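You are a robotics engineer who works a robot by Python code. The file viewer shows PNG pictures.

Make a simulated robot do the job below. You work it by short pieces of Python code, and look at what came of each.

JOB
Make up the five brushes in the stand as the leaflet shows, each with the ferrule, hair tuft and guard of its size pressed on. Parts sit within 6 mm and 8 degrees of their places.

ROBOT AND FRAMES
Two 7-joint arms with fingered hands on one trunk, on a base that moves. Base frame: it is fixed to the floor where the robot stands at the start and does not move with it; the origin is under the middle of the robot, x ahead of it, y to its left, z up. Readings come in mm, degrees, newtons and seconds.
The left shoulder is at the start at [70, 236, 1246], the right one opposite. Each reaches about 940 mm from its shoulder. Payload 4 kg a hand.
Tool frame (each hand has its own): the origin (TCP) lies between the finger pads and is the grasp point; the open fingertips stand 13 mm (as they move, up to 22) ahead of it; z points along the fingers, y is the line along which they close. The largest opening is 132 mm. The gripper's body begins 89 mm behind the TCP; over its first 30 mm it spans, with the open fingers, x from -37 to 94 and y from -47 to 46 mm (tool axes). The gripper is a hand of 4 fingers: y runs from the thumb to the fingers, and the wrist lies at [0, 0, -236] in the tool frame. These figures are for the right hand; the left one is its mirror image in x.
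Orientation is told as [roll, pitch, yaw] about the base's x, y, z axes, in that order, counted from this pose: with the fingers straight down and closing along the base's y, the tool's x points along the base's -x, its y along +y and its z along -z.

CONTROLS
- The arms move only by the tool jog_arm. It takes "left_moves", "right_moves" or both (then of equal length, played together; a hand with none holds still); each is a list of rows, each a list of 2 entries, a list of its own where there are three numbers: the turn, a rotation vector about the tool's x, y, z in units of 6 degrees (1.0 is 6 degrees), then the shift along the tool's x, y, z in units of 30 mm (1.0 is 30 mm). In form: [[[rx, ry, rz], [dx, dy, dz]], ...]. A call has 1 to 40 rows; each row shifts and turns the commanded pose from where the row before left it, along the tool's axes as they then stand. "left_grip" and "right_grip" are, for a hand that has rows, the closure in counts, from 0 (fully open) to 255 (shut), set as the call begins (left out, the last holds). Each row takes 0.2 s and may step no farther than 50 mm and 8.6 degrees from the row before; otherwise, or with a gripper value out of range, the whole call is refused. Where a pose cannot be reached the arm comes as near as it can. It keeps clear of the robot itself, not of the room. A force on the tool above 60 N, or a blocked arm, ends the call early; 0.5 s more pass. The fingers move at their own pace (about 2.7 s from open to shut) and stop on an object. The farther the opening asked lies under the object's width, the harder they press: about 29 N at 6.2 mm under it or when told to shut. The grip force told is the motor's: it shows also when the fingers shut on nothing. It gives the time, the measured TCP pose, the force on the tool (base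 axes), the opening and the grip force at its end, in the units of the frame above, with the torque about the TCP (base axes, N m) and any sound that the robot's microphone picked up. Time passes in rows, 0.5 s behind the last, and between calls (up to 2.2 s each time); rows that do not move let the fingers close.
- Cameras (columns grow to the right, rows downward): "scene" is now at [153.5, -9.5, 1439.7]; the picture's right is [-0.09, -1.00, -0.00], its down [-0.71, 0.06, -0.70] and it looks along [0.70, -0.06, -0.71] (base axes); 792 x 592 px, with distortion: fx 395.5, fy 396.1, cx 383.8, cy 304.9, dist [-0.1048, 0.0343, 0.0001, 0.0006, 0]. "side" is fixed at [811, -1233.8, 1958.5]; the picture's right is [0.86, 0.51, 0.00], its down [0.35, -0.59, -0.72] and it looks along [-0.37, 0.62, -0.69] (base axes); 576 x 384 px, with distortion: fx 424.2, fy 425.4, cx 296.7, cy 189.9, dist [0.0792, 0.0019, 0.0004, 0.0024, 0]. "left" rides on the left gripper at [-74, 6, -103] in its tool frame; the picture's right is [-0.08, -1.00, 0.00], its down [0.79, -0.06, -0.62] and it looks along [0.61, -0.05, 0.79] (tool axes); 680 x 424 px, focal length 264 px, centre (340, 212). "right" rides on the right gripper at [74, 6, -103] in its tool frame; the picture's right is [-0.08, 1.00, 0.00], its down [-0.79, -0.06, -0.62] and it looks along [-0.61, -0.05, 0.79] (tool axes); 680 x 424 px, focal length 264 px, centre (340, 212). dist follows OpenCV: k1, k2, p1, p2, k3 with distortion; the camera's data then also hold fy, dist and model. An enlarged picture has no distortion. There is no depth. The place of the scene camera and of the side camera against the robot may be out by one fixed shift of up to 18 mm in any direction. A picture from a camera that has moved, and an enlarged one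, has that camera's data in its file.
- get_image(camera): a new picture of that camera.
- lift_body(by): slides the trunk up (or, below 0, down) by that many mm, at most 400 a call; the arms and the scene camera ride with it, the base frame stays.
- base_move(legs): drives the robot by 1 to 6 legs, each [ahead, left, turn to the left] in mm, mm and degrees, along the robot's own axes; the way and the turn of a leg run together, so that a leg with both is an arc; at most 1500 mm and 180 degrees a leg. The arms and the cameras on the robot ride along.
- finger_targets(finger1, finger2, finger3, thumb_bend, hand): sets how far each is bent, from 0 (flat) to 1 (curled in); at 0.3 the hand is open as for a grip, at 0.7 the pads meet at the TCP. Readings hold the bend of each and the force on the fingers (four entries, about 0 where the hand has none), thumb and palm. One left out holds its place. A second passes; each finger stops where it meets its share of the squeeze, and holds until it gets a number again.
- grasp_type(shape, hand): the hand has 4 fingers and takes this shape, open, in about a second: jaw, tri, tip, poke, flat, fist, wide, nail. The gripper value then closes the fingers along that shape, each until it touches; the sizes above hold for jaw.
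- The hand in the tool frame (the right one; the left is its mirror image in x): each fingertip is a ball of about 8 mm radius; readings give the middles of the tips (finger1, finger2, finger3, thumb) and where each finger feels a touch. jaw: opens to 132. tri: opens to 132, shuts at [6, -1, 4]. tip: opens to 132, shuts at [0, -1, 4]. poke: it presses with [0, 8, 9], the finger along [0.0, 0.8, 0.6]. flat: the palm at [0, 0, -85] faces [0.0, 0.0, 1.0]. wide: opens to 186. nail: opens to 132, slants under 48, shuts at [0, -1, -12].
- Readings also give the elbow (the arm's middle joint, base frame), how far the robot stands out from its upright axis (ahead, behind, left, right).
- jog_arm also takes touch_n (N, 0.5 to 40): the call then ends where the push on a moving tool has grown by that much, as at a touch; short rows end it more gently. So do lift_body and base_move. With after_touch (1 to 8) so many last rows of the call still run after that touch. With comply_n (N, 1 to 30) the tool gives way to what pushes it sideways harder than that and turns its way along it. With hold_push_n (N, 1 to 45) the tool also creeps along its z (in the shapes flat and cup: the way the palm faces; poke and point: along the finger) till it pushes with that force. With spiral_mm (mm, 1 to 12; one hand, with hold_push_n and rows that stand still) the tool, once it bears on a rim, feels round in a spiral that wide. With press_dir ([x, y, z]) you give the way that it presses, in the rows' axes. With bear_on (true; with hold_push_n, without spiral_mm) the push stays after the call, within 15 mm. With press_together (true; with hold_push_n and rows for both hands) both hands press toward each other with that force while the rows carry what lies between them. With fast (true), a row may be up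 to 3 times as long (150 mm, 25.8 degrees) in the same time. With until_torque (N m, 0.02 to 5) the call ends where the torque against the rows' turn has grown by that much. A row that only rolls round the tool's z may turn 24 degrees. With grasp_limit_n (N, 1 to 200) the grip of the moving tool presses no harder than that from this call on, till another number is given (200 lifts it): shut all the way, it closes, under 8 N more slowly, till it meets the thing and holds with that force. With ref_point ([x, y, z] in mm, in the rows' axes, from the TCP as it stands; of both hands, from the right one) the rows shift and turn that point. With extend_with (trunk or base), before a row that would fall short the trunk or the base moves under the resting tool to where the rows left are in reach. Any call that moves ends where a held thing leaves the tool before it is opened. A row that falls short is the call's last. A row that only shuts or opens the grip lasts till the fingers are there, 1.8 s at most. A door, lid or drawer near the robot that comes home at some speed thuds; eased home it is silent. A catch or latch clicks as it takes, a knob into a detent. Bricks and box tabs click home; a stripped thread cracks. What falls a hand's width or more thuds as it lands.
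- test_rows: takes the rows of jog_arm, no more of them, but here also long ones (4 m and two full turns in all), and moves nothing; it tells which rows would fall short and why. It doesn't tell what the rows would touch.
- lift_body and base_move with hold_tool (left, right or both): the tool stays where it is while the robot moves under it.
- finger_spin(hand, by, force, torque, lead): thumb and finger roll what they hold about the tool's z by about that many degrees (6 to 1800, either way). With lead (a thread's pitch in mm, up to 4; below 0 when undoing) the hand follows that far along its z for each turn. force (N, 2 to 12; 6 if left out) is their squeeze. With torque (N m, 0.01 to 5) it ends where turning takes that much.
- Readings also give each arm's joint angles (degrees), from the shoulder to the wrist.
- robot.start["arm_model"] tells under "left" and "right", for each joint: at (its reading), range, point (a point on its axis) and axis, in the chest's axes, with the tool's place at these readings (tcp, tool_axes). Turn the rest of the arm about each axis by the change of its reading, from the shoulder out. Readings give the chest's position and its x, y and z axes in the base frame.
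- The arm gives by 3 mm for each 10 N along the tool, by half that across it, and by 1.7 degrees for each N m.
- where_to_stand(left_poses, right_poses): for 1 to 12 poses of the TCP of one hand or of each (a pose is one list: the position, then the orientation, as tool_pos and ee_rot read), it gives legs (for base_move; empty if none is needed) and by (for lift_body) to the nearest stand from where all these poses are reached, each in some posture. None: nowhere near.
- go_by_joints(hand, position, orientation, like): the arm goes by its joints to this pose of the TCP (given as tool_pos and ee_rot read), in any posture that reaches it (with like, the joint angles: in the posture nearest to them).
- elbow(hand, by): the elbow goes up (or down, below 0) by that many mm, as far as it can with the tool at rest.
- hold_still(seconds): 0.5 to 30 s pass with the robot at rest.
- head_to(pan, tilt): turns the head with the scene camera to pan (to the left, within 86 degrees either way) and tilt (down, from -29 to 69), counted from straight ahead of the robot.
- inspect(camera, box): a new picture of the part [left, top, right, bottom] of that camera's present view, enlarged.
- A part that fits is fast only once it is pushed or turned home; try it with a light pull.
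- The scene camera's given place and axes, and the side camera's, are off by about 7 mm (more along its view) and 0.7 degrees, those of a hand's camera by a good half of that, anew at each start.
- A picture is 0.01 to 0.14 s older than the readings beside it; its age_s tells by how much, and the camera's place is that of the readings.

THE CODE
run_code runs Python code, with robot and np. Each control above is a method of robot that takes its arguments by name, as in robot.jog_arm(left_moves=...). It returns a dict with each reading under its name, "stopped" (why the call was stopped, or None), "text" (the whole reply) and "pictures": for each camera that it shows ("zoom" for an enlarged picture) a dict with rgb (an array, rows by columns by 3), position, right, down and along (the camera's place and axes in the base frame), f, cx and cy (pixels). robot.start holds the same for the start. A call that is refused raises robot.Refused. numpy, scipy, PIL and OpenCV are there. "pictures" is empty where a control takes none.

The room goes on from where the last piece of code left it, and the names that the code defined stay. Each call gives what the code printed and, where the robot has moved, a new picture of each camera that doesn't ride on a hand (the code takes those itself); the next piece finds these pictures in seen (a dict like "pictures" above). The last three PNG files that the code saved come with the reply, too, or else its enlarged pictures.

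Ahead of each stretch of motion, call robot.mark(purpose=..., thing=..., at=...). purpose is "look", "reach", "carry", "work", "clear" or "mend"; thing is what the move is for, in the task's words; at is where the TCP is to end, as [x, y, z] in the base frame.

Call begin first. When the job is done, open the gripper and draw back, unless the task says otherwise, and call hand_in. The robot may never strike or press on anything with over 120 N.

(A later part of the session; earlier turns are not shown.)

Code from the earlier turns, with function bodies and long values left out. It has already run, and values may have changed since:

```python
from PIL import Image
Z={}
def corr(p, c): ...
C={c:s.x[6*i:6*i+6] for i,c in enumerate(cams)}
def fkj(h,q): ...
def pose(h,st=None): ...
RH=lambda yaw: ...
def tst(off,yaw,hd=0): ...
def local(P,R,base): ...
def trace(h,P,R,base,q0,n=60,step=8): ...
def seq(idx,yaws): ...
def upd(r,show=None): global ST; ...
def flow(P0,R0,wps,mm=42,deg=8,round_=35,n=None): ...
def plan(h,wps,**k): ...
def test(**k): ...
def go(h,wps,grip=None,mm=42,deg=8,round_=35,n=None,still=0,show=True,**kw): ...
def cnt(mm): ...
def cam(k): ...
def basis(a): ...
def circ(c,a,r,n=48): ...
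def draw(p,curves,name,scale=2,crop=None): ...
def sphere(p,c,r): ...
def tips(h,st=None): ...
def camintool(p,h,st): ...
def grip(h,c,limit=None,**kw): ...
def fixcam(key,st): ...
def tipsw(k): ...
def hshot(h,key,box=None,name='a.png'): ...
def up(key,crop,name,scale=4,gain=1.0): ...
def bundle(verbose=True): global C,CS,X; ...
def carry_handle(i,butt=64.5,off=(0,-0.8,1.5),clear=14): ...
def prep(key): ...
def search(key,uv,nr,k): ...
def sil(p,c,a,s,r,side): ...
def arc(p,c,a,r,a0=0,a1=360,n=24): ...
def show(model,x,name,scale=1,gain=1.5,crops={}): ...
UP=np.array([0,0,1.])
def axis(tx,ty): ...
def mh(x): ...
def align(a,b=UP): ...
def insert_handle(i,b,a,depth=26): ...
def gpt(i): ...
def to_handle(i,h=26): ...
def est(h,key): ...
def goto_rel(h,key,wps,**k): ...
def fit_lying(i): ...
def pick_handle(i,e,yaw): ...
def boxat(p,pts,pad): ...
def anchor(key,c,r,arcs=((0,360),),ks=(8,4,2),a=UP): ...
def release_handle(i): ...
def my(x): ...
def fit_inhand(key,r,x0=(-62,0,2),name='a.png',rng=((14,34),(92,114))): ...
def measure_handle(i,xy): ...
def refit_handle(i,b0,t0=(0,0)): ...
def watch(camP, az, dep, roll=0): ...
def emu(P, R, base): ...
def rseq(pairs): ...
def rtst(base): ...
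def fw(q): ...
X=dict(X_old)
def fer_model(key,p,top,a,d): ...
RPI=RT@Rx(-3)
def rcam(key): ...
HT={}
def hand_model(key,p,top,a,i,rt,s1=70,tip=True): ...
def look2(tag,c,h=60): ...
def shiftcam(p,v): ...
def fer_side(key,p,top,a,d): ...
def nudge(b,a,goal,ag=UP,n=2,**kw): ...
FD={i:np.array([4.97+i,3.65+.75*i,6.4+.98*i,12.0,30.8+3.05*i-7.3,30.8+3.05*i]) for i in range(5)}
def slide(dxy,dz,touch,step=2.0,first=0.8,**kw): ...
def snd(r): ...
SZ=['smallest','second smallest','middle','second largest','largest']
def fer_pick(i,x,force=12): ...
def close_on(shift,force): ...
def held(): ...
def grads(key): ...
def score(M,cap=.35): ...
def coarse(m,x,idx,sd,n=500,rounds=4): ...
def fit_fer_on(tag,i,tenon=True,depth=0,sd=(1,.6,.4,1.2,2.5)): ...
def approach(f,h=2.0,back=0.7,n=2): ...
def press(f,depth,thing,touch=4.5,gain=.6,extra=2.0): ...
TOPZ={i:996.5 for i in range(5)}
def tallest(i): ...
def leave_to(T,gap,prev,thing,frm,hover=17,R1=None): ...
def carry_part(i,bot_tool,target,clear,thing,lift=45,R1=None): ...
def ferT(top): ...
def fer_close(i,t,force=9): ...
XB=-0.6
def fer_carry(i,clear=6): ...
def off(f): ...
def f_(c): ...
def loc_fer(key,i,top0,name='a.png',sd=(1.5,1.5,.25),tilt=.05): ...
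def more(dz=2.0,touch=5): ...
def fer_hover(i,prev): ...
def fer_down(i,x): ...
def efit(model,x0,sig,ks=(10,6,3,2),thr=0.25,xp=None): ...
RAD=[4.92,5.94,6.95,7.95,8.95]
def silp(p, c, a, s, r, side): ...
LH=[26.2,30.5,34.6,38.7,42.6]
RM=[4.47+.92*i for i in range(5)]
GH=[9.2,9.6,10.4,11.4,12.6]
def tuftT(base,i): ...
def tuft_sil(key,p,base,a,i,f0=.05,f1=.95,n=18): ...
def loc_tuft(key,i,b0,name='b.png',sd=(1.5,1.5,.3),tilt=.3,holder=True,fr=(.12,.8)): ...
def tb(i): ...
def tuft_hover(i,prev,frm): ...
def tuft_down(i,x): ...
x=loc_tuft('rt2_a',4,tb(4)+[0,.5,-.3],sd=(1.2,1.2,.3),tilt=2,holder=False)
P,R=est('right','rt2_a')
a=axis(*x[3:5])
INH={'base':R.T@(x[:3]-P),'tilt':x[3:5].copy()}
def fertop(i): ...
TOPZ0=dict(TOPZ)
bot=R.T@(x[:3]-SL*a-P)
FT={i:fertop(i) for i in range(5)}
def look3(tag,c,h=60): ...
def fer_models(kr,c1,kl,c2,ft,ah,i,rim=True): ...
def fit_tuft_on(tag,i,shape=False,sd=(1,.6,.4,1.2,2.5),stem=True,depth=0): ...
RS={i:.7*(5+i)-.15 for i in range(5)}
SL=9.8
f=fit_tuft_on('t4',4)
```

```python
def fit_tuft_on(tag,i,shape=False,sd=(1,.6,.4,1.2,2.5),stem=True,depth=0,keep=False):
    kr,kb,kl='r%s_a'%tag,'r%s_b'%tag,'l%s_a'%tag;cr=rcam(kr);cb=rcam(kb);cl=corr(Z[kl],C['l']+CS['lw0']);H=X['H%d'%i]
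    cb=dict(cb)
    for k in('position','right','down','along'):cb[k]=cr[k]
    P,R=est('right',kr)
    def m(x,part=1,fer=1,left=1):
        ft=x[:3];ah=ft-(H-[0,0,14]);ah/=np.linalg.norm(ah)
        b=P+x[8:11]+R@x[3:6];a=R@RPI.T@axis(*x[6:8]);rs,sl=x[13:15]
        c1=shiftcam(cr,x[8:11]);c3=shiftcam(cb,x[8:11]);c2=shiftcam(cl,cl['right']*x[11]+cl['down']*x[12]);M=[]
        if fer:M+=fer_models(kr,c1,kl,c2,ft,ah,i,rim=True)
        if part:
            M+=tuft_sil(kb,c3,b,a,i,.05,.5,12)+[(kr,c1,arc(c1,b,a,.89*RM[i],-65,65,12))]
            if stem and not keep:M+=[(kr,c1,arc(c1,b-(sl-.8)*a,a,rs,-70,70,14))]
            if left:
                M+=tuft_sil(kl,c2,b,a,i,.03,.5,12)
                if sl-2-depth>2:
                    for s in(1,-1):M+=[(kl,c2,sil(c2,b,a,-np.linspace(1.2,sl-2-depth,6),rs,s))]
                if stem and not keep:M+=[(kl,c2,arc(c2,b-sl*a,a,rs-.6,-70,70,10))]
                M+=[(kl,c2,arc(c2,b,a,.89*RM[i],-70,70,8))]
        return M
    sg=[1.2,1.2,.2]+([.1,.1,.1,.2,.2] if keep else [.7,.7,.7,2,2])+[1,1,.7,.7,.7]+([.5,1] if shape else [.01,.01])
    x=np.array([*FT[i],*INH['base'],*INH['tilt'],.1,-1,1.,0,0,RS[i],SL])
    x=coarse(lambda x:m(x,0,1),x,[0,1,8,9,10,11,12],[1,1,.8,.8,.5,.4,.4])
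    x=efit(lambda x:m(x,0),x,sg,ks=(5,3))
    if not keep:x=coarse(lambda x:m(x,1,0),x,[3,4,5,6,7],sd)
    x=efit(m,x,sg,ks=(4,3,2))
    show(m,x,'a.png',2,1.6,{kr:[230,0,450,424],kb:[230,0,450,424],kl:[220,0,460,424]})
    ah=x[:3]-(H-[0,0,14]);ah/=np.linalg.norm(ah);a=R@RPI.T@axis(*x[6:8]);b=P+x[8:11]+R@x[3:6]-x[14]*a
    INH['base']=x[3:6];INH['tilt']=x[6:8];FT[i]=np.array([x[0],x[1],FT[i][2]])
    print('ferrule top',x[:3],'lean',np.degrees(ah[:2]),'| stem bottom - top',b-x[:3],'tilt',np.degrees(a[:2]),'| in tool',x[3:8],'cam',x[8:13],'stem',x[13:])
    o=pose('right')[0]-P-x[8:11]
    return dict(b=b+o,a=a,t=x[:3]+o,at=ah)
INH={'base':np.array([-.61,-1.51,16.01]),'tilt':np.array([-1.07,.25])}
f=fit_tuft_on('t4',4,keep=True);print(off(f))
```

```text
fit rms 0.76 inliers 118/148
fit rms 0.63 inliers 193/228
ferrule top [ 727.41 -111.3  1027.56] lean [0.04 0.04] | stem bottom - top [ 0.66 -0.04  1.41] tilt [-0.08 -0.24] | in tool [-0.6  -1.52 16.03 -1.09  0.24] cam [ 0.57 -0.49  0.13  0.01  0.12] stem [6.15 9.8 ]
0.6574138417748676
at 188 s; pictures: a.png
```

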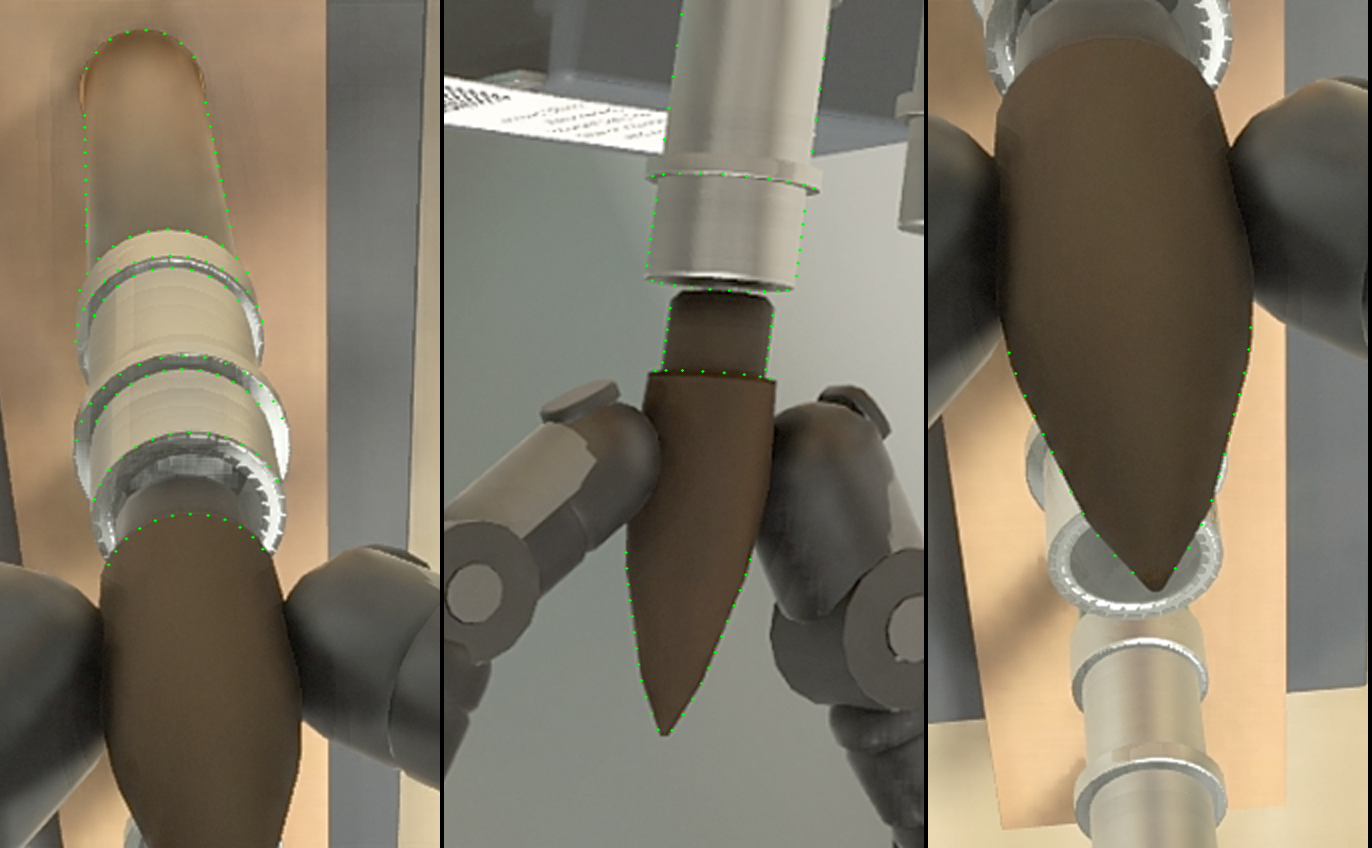

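```python
r=press(f,SL,'largest hair tuft',touch=5.5,gain=.4,extra=3.0)
look3('t5',FT[4]);f=fit_tuft_on('t5',4,stem=False,depth=8,sd=(.5,.4,1,1,2))
```

```text
STOPPED stopped in row 8 (right hand): the force on the tool changed by as much as was asked; the commanded pose now lies on the row's line, as far along as the tool got
right t 190.6 pos [726.8, -112.2, 1041.8] rot [4.1, -0.5, 86.1] F [-0.1, -0.1, 1.0] T [0.0, 0.0, -0.02] gap 12.9 grip 8.9 
  tips [[22.9, 79.4, 2.5], [0.0, 13.3, 4.9], [-23.0, 77.2, 3.7], [-0.4, -16.3, 3.0]] ff [0.0, 8.9, 0.0, 0.0, 9.0, 0.1] 
  q [15.6, 122.9, -34.6, 127.6, -59.5, 19.3, -24.6]
went [  0.5  -0.1 -12.6] [None, [-0.1, 8.5, 3.9], None, [-0.2, -9.4, 2.4]] ['heard: snap']
fit rms 0.75 inliers 117/148
fit rms 0.61 inliers 178/216
ferrule top [ 727.13 -112.42 1027.51] lean [-0.07 -0.43] | stem bottom - top [ 0.01 -0.29 -9.77] tilt [-0.11 -0.13] | in tool [-0.4  -1.31 15.66 -1.09  0.4 ] cam [-0.09 -1.46  0.54 -0.22  0.17] stem [6.15 9.8 ]
at 191 s; pictures: scene, side, c.png, b.png, a.png
```

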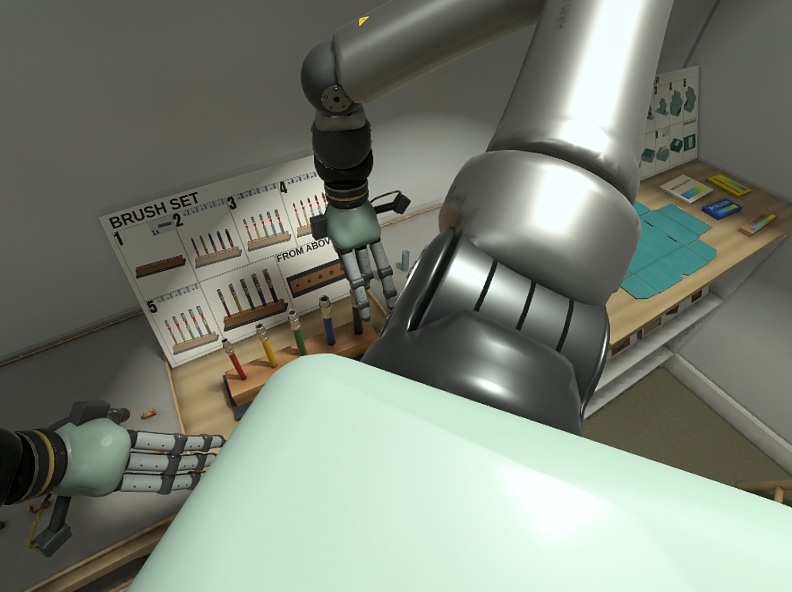

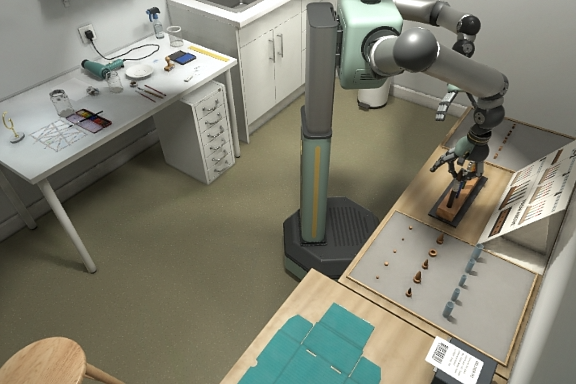

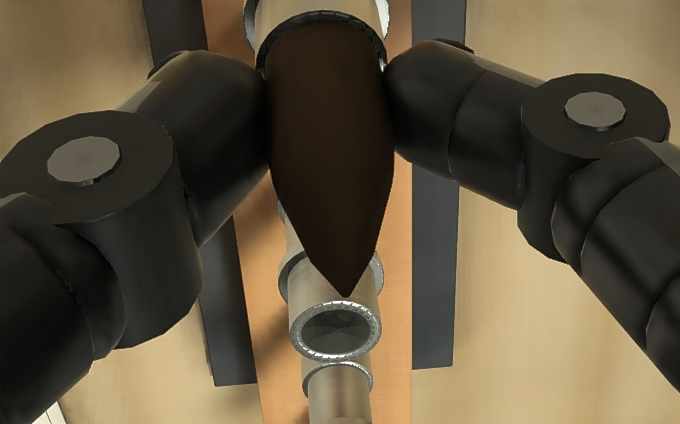

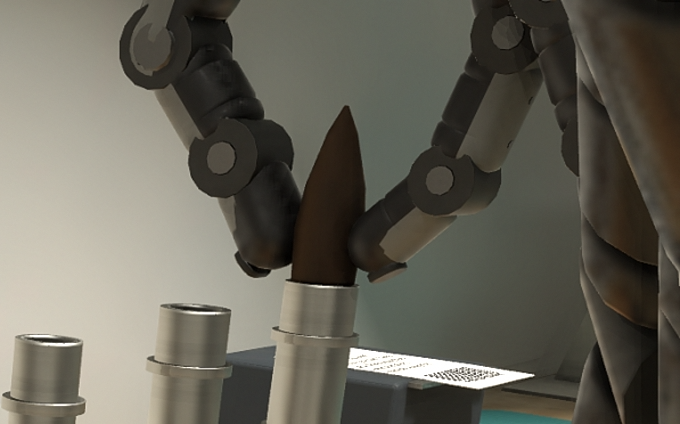

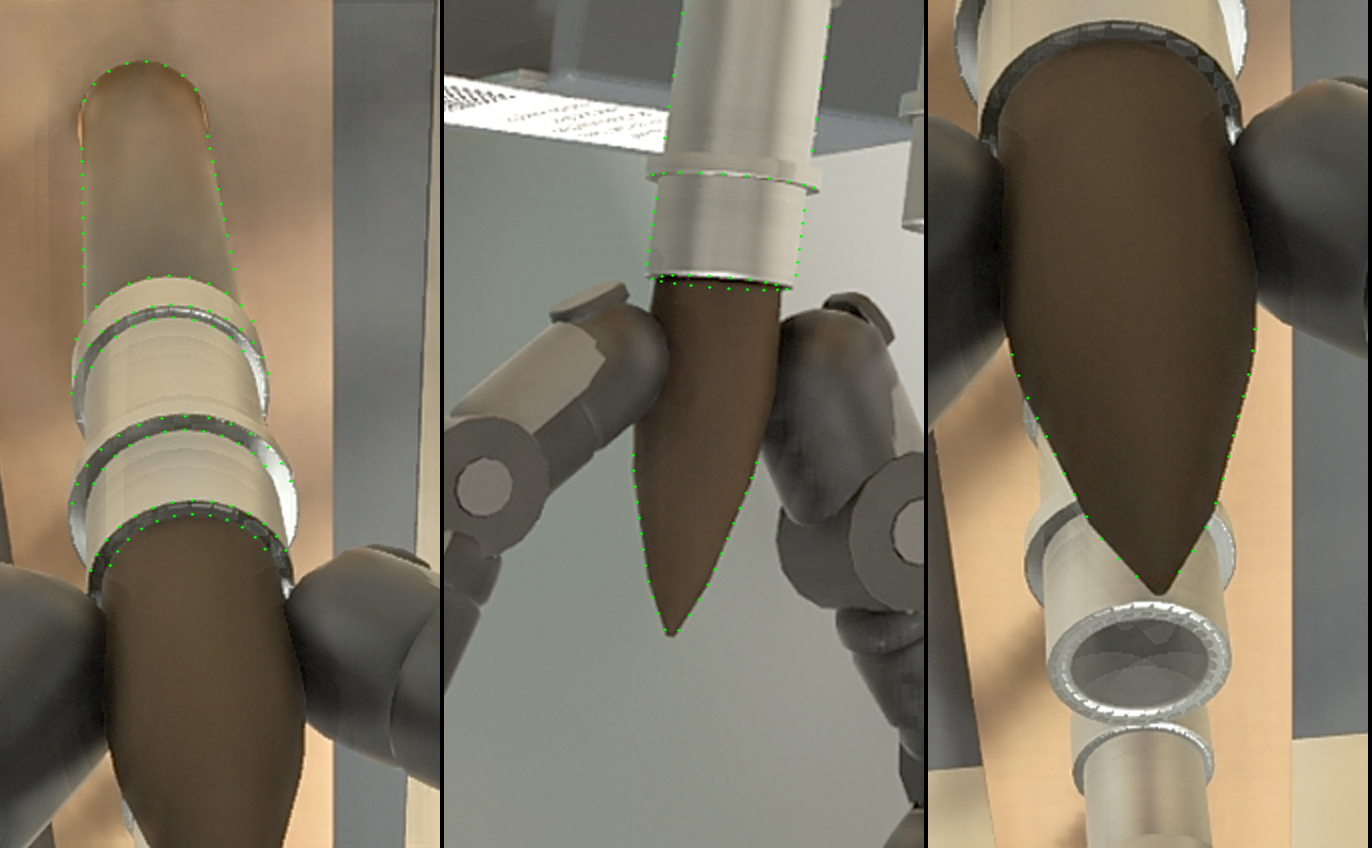

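```python
P,R=pose('right')
robot.mark(purpose='work',thing='largest hair tuft',at=(P+[0,0,3.5]).tolist())
r=upd(robot.jog_arm(right_moves=[[[0,0,0],(R.T@[0,0,1.9/30]).tolist()]]*2,touch_n=3),['right'])
box=boxat(Z['lt5'],[FT[4]-[0,0,25],FT[4]+[0,0,60]],5)
hshot('left','lt6_a',box,'b.png')
Image.fromarray(np.hstack([Z['lt5_a']['rgb'][::-1,::-1][:,200:460],Z['lt6_a']['rgb'][::-1,::-1][:,200:460]])).save('b.png')
```

```text
right t 191.4 pos [726.8, -111.2, 1045.2] rot [4.1, -0.5, 86.1] F [0.2, 0.2, 0.0] T [0.03, -0.01, 0.01] gap 12.8 grip 8.6 
  tips [[22.9, 79.4, 2.5], [0.0, 13.3, 4.9], [-23.0, 77.2, 3.7], [-0.4, -16.3, 3.0]] ff [0.0, 8.6, 0.0, 0.2, 8.7, 0.0] 
  q [15.7, 123.0, -34.1, 127.7, -59.7, 19.6, -24.5]
at 192 s; pictures: scene, side, b.png
```

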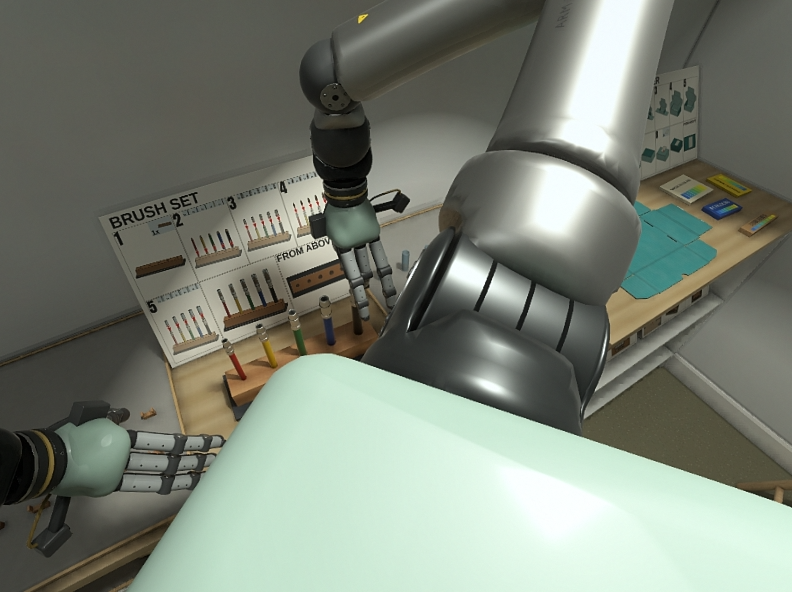

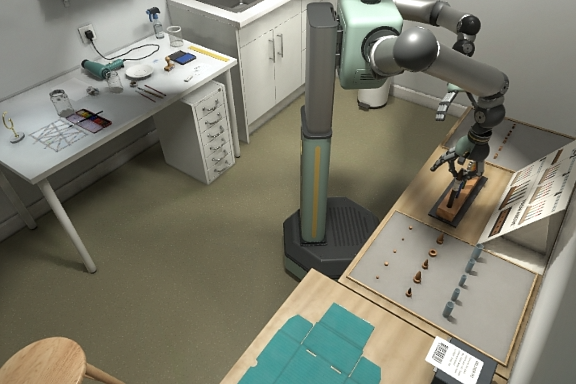

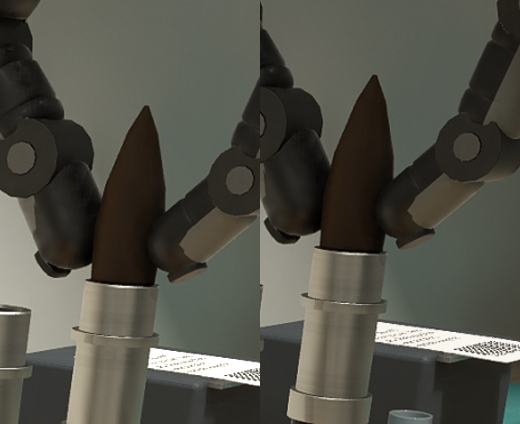

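```python
P,R=pose('right');robot.mark(purpose='work',thing='largest hair tuft',at=(P-[0,0,3.4]).tolist())
r=more(3.6,3)
TOPZ[4]=TOPZ0[4]+LH[4]
print(SZ)
x=tuft_hover(3,'largest hair tuft',4)
```

```text
right t 192.6 pos [726.7, -111.8, 1043.5] rot [4.1, -0.5, 86.1] F [0.1, -0.1, -0.6] T [0.0, -0.01, 0.01] gap 12.8 grip 8.9 
  tips [[22.9, 79.4, 2.5], [0.0, 13.3, 4.9], [-23.0, 77.2, 3.7], [-0.4, -16.3, 3.0]] ff [0.0, 8.6, 0.0, 0.0, 8.6, 0.0] 
  q [15.8, 123.0, -34.6, 127.8, -59.5, 19.3, -24.5]
[] [None, [-0.1, 7.6, 3.8], None, [-0.4, -9.4, 3.3]]
['smallest', 'second smallest', 'middle', 'second largest', 'largest']
right t 197.8 pos [731.8, -423.3, 908.2] rot [3.0, 0.1, 86.0] F [0.8, 0.5, 0.5] T [0.01, 0.01, 0.01] gap 34.9 grip 0.1 
  tips [[23.2, 102.6, -11.7], [-0.1, 26.0, 6.3], [-23.1, 102.3, -12.2], [0.1, -26.4, 2.9]] ff [0.1, 0.0, 0.0, 0.0, 0.0, 0.0] 
  q [23.9, 113.4, -85.4, 84.1, -34.6, 27.4, -66.5]
fit rms 0.71 inliers 67/80
rt0_a base [ 732.31 -422.68  875.73    0.13   -0.65] pinch point in tool [-0.71 -1.11 20.7 ]
at 198 s; pictures: scene, side, a.png, b.png
```

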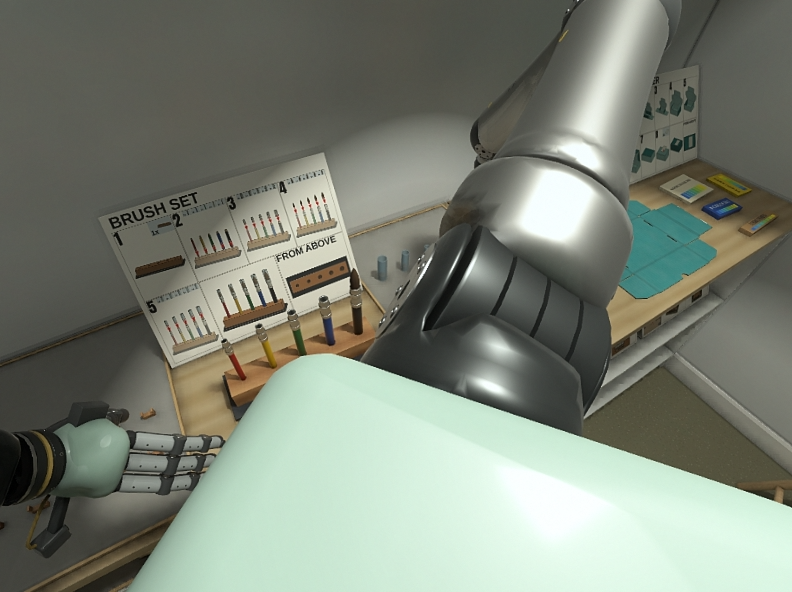

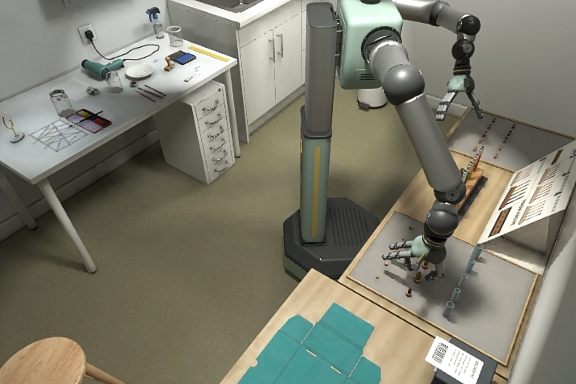

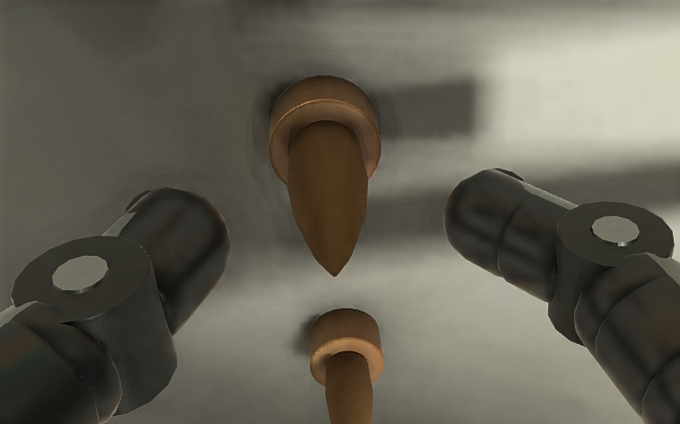

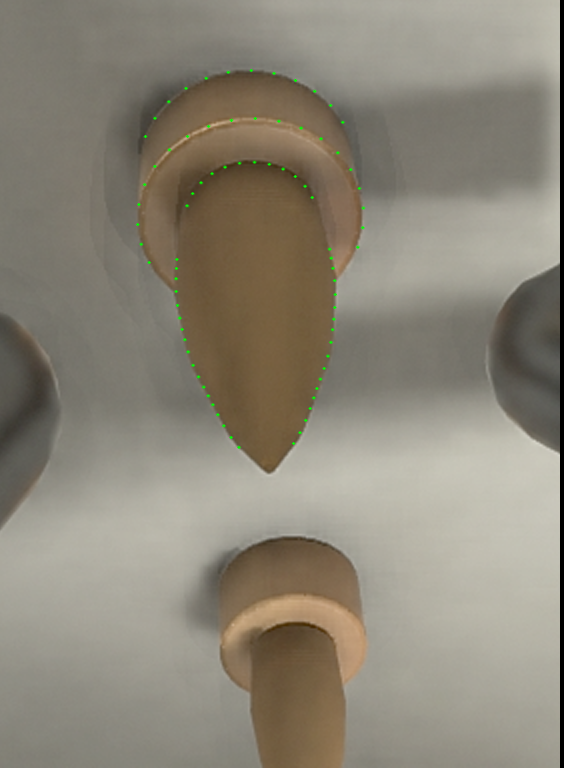

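```python
def tuft_close(i):
    global INH
    r=grip('right',255,9);print(r.get('right_touch'))
    hshot('right','rt2_a',[255,140,425,290])
    x=loc_tuft('rt2_a',i,tb(i)+[0,.8,-.3],sd=(1.2,1.2,.3),tilt=1.5,holder=False)
    P,R=est('right','rt2_a');INH={'base':R.T@(x[:3]-P),'tilt':x[3:5].copy()};return x
def ok_pinch(t):return abs(t[0]-XB)<1.05 and abs(t[1]+.5)<2.0 and abs(t[2]-4.3)<1.6
t=tuft_down(3,x);print(t)
if ok_pinch(t):x=tuft_close(3)
```

```text
right t 199.1 pos [734.0, -423.8, 890.4] rot [3.0, 0.1, 86.2] F [-0.3, -0.1, -0.6] T [-0.01, 0.01, 0.01] gap 34.9 grip 0.0 
  tips [[23.2, 102.6, -11.7], [-0.1, 26.0, 6.3], [-23.1, 102.3, -12.2], [0.1, -26.4, 2.9]] ff [0.0, 0.1, 0.1, 0.1, 0.0, 0.0] 
  q [24.0, 111.2, -87.0, 82.6, -32.9, 26.8, -66.1]
fit rms 0.78 inliers 62/80
rt1_a base [ 733.45 -421.62  875.57    0.11   -0.46] pinch point in tool [-1.87 -0.28  3.36]
[-1.96 -0.25  3.36]
at 199 s; pictures: scene, side, a.png, b.png
```

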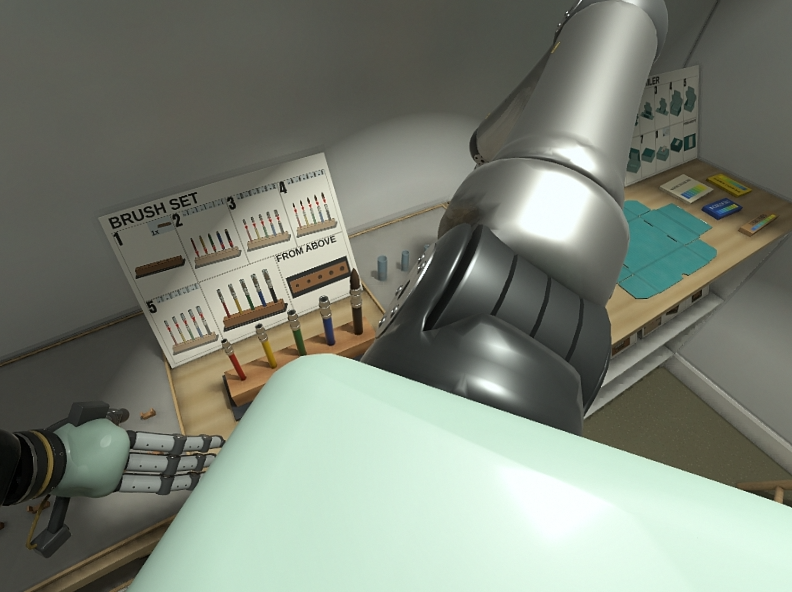

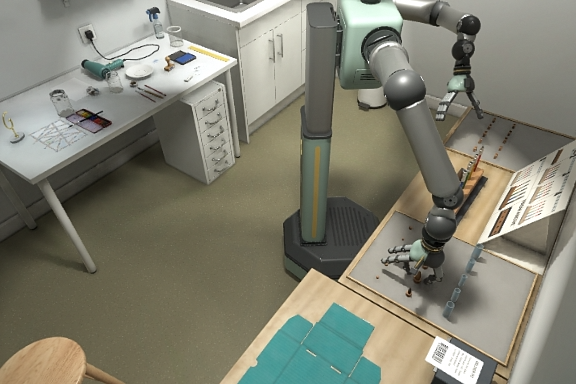

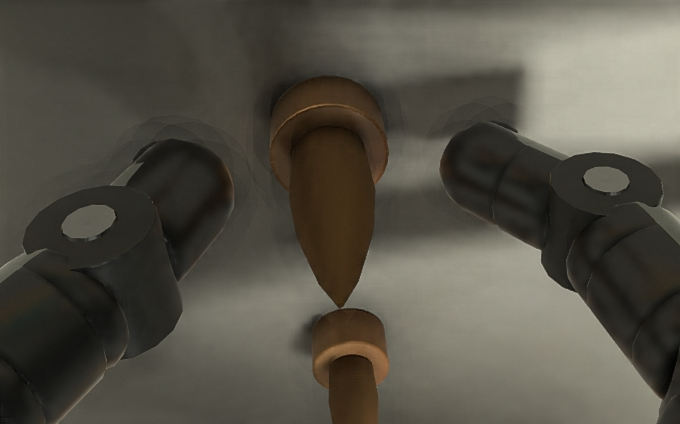

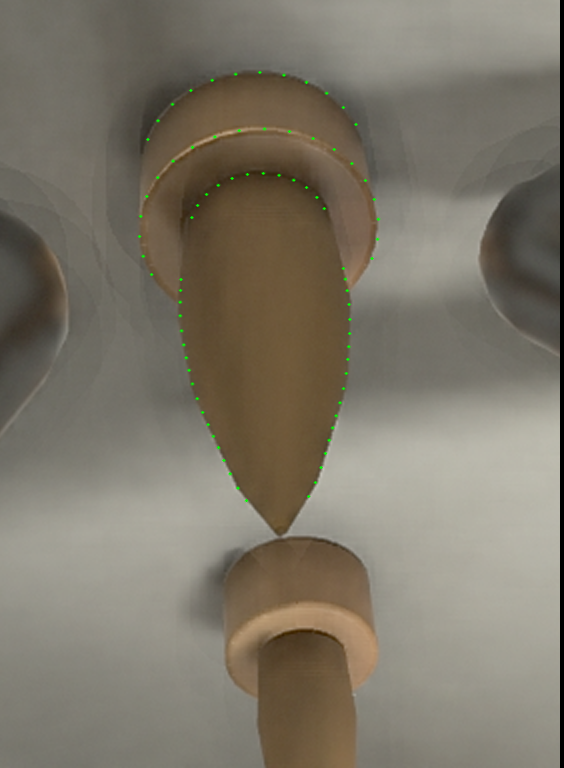

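```python
def tuft_fix(i,t,g=.6):
    e=(t-[XB-.3,-.5,4.6])*g;e[1]*=.7
    upd(robot.jog_arm(right_moves=[[[0,0,0],(e/30).tolist()]],right_grip=cnt(2*RM[i]+10)),['right'])
    hshot('right','rt1_a',[255,140,425,290]);P1,R1=est('right','rt1_a')
    x=loc_tuft('rt1_a',i,tb(i)+[0,.8,-.3],sd=(1.2,1.2,.3));return R1.T@(x[:3]+[0,0,GH[i]]-P1)
def ok_pinch(t):return abs(t[0]-XB+.3)<1.1 and abs(t[1]+.5)<2.0 and abs(t[2]-4.5)<1.7
t=tuft_fix(3,t);print(t)
if ok_pinch(t):x=tuft_close(3)
```

```text
right t 200.2 pos [732.6, -424.4, 892.2] rot [2.9, 0.1, 86.2] F [0.1, -0.1, 0.6] T [-0.01, -0.04, -0.03] gap 26.3 grip 0.1 
  tips [[22.6, 101.3, -10.9], [0.4, 20.2, 4.6], [-23.0, 100.7, -10.6], [-0.7, -22.7, 3.0]] ff [0.0, 0.0, 0.0, 0.1, 0.0, 0.1] 
  q [24.0, 111.4, -86.8, 83.0, -33.0, 26.6, -66.0]
fit rms 0.84 inliers 60/80
rt1_a base [ 733.1  -422.99  875.85   -0.03    0.3 ] pinch point in tool [-0.99 -0.59  4.99]
[-0.93 -0.6   4.99]
right t 201.7 pos [732.6, -424.4, 892.1] rot [3.0, 0.2, 86.2] F [0.9, 0.7, 0.5] T [0.0, 0.01, -0.01] gap 13.5 grip 8.8 
  tips [[22.9, 91.4, -3.2], [-0.3, 12.9, 4.1], [-22.7, 91.5, -2.9], [0.0, -15.2, 3.5]] ff [0.0, 7.0, 0.0, 0.1, 7.0, 0.1] 
  q [24.0, 111.4, -86.8, 83.0, -33.0, 26.6, -66.0]
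[None, [0.1, 6.1, 3.9], None, [0.4, -7.9, 3.2]]
fit rms 0.83 inliers 33/48
rt2_a base [ 732.27 -422.35  875.88    0.77    0.21] pinch point in tool [-1.62  0.02  4.85]
at 202 s; pictures: scene, side, a.png, b.png
```

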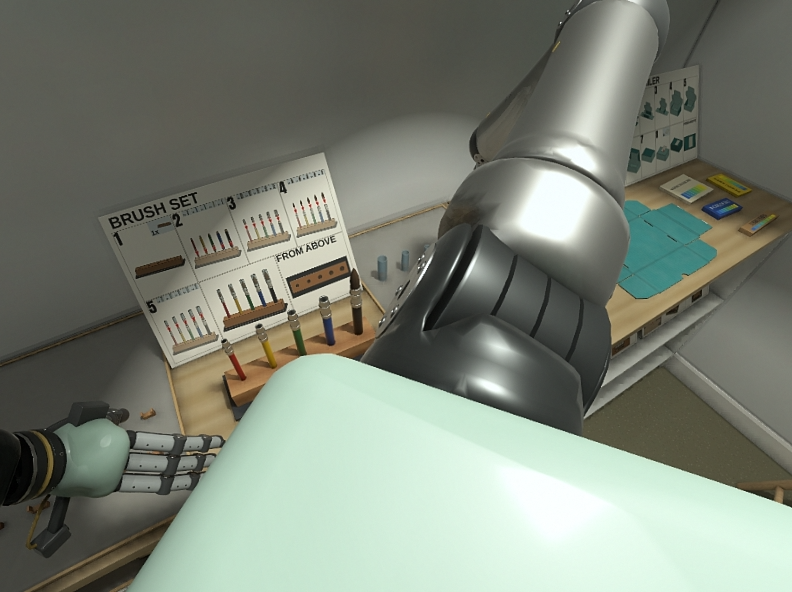

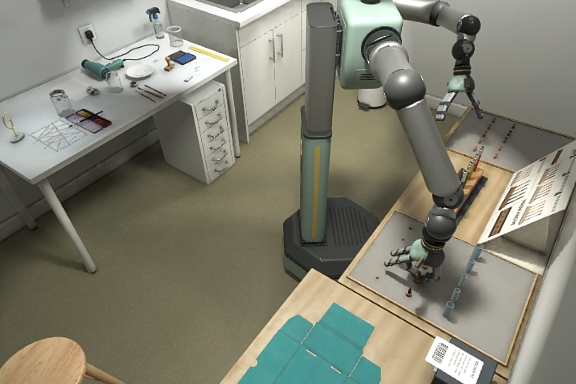

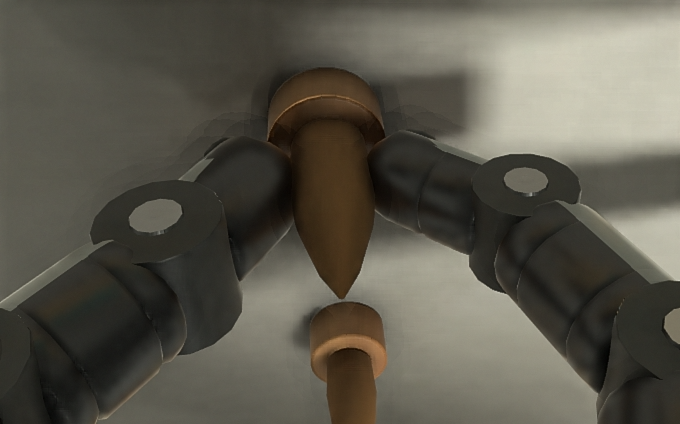

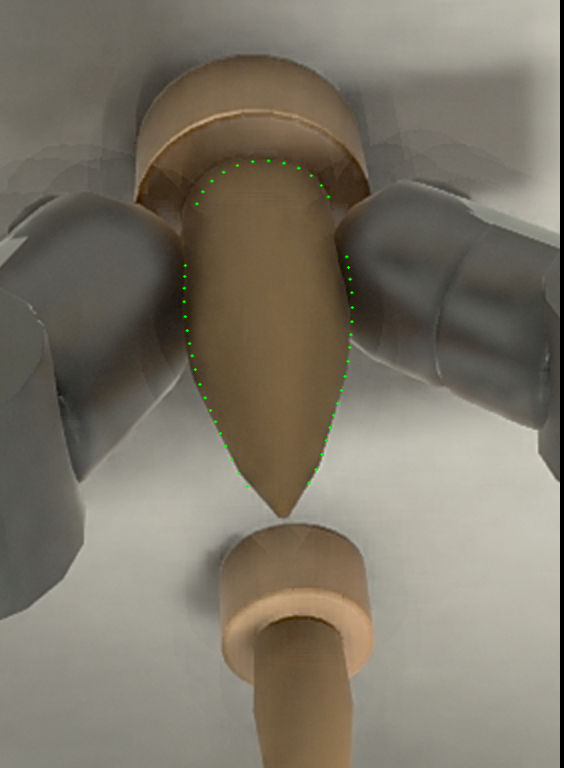

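```python
def tuft_carry(i,tag):
    a=RPI.T@axis(*INH['tilt']);INH['base']=INH['base']+[.8,0,-1.0];bot=INH['base']-SL*a
    r=carry_part(i,bot,FT[i],6.5,SZ[i]+' hair tuft');assert held()
    look3(tag,FT[i]);f=fit_tuft_on(tag,i);print('off',off(f));return f
f=tuft_carry(3,'t3')
```

```text
right t 205.4 pos [735.2, -56.6, 1054.6] rot [3.0, 0.2, 86.2] F [-0.8, 0.2, 0.6] T [0.04, 0.0, -0.02] gap 13.4 grip 9.1 
  tips [[23.2, 85.6, 0.5], [0.4, 12.1, 3.8], [-23.3, 86.9, 0.1], [0.0, -15.2, 3.5]] ff [0.0, 6.9, 0.0, 0.1, 7.0, 0.1] 
  q [4.3, 120.9, -17.2, 129.0, -61.9, 19.2, -14.8]
fit rms 0.83 inliers 118/148
fit rms 0.71 inliers 209/252
ferrule top [ 732.98  -55.66 1024.48] lean [0.01 0.09] | stem bottom - top [ 2.51 -1.59  5.48] tilt [-0.66  0.12] | in tool [-0.87 -1.19 15.3  -0.68 -0.06] cam [-0.22 -1.21  1.    0.16 -0.47] stem [5.45 9.8 ]
off 2.9688582651386324
at 205 s; pictures: scene, side, c.png, b.png, a.png
```

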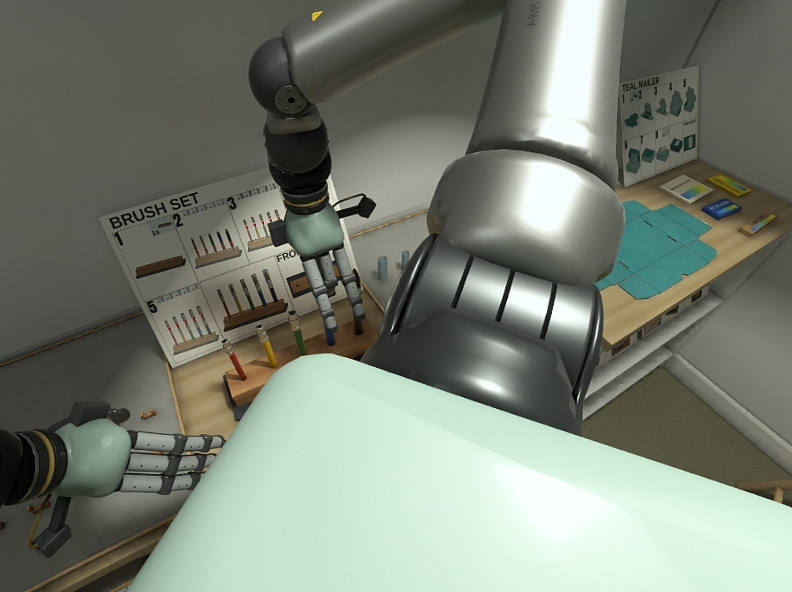

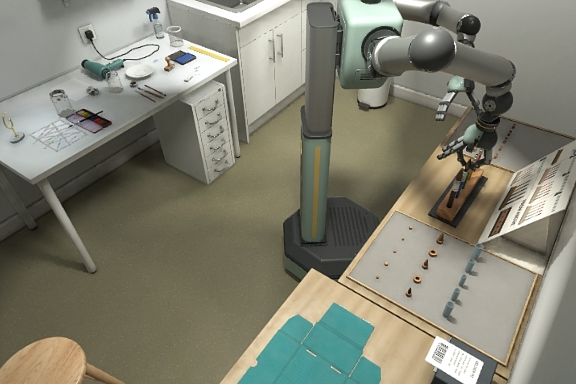

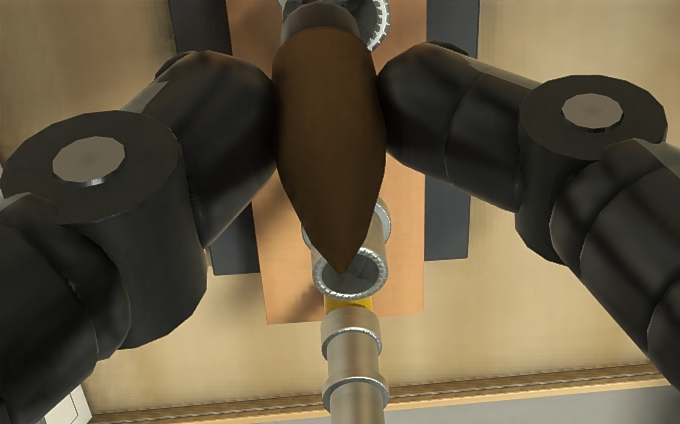

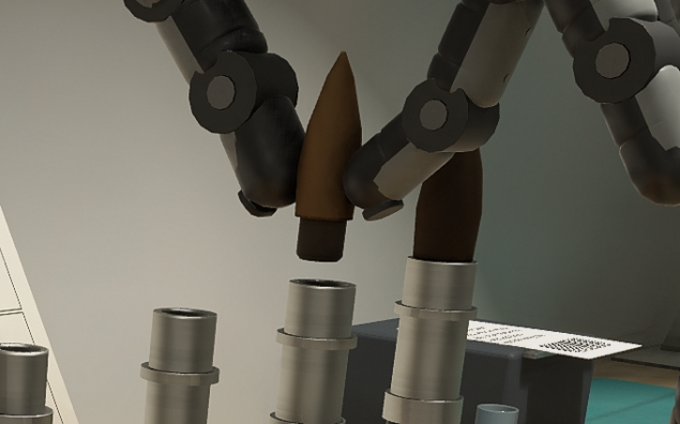

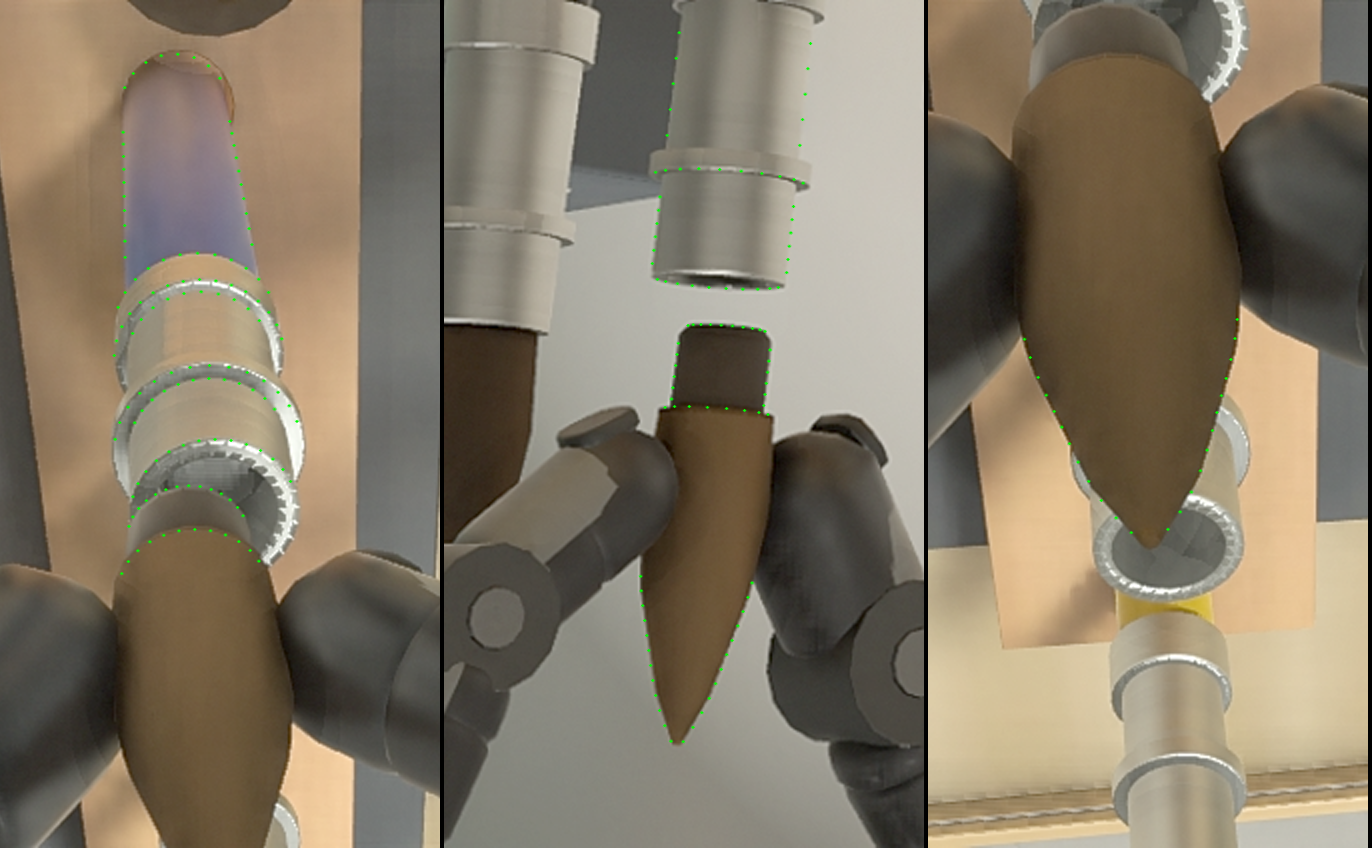

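```python
def tuft_press(i,f):
    r=press(f,SL,SZ[i]+' hair tuft',touch=5.5,gain=.4,extra=3.0)
    look3('t5',FT[i]);f=fit_tuft_on('t5',i,stem=False,depth=8,sd=(.5,.4,1,1,2));return r,f
r=approach(f,1.6,.6)
look3('t4',FT[3]);f=fit_tuft_on('t4',3,keep=True);print(off(f))
if off(f)<1.0:r,f=tuft_press(3,f)
```

```text
right t 206.0 pos [732.7, -55.4, 1051.3] rot [3.4, -0.2, 86.2] F [-0.3, 0.3, -0.1] T [-0.01, 0.0, 0.03] gap 13.4 grip 8.4 
  tips [[23.2, 85.6, 0.5], [0.4, 12.1, 3.8], [-23.3, 86.9, 0.1], [0.0, -15.2, 3.5]] ff [0.1, 6.8, 0.0, 0.0, 7.0, 0.0] 
  q [3.8, 120.4, -17.0, 129.0, -61.8, 19.1, -14.7]
fit rms 0.83 inliers 111/148
fit rms 0.72 inliers 181/228
ferrule top [ 732.79  -55.95 1024.47] lean [-0.07 -0.04] | stem bottom - top [0.45 0.9  2.12] tilt [-0.26 -0.22] | in tool [-0.87 -1.21 15.3  -0.68 -0.03] cam [-0.09 -0.89  0.82 -0.18 -0.49] stem [5.45 9.8 ]
1.0088189313522788
at 206 s; pictures: scene, side, c.png, b.png, a.png
```

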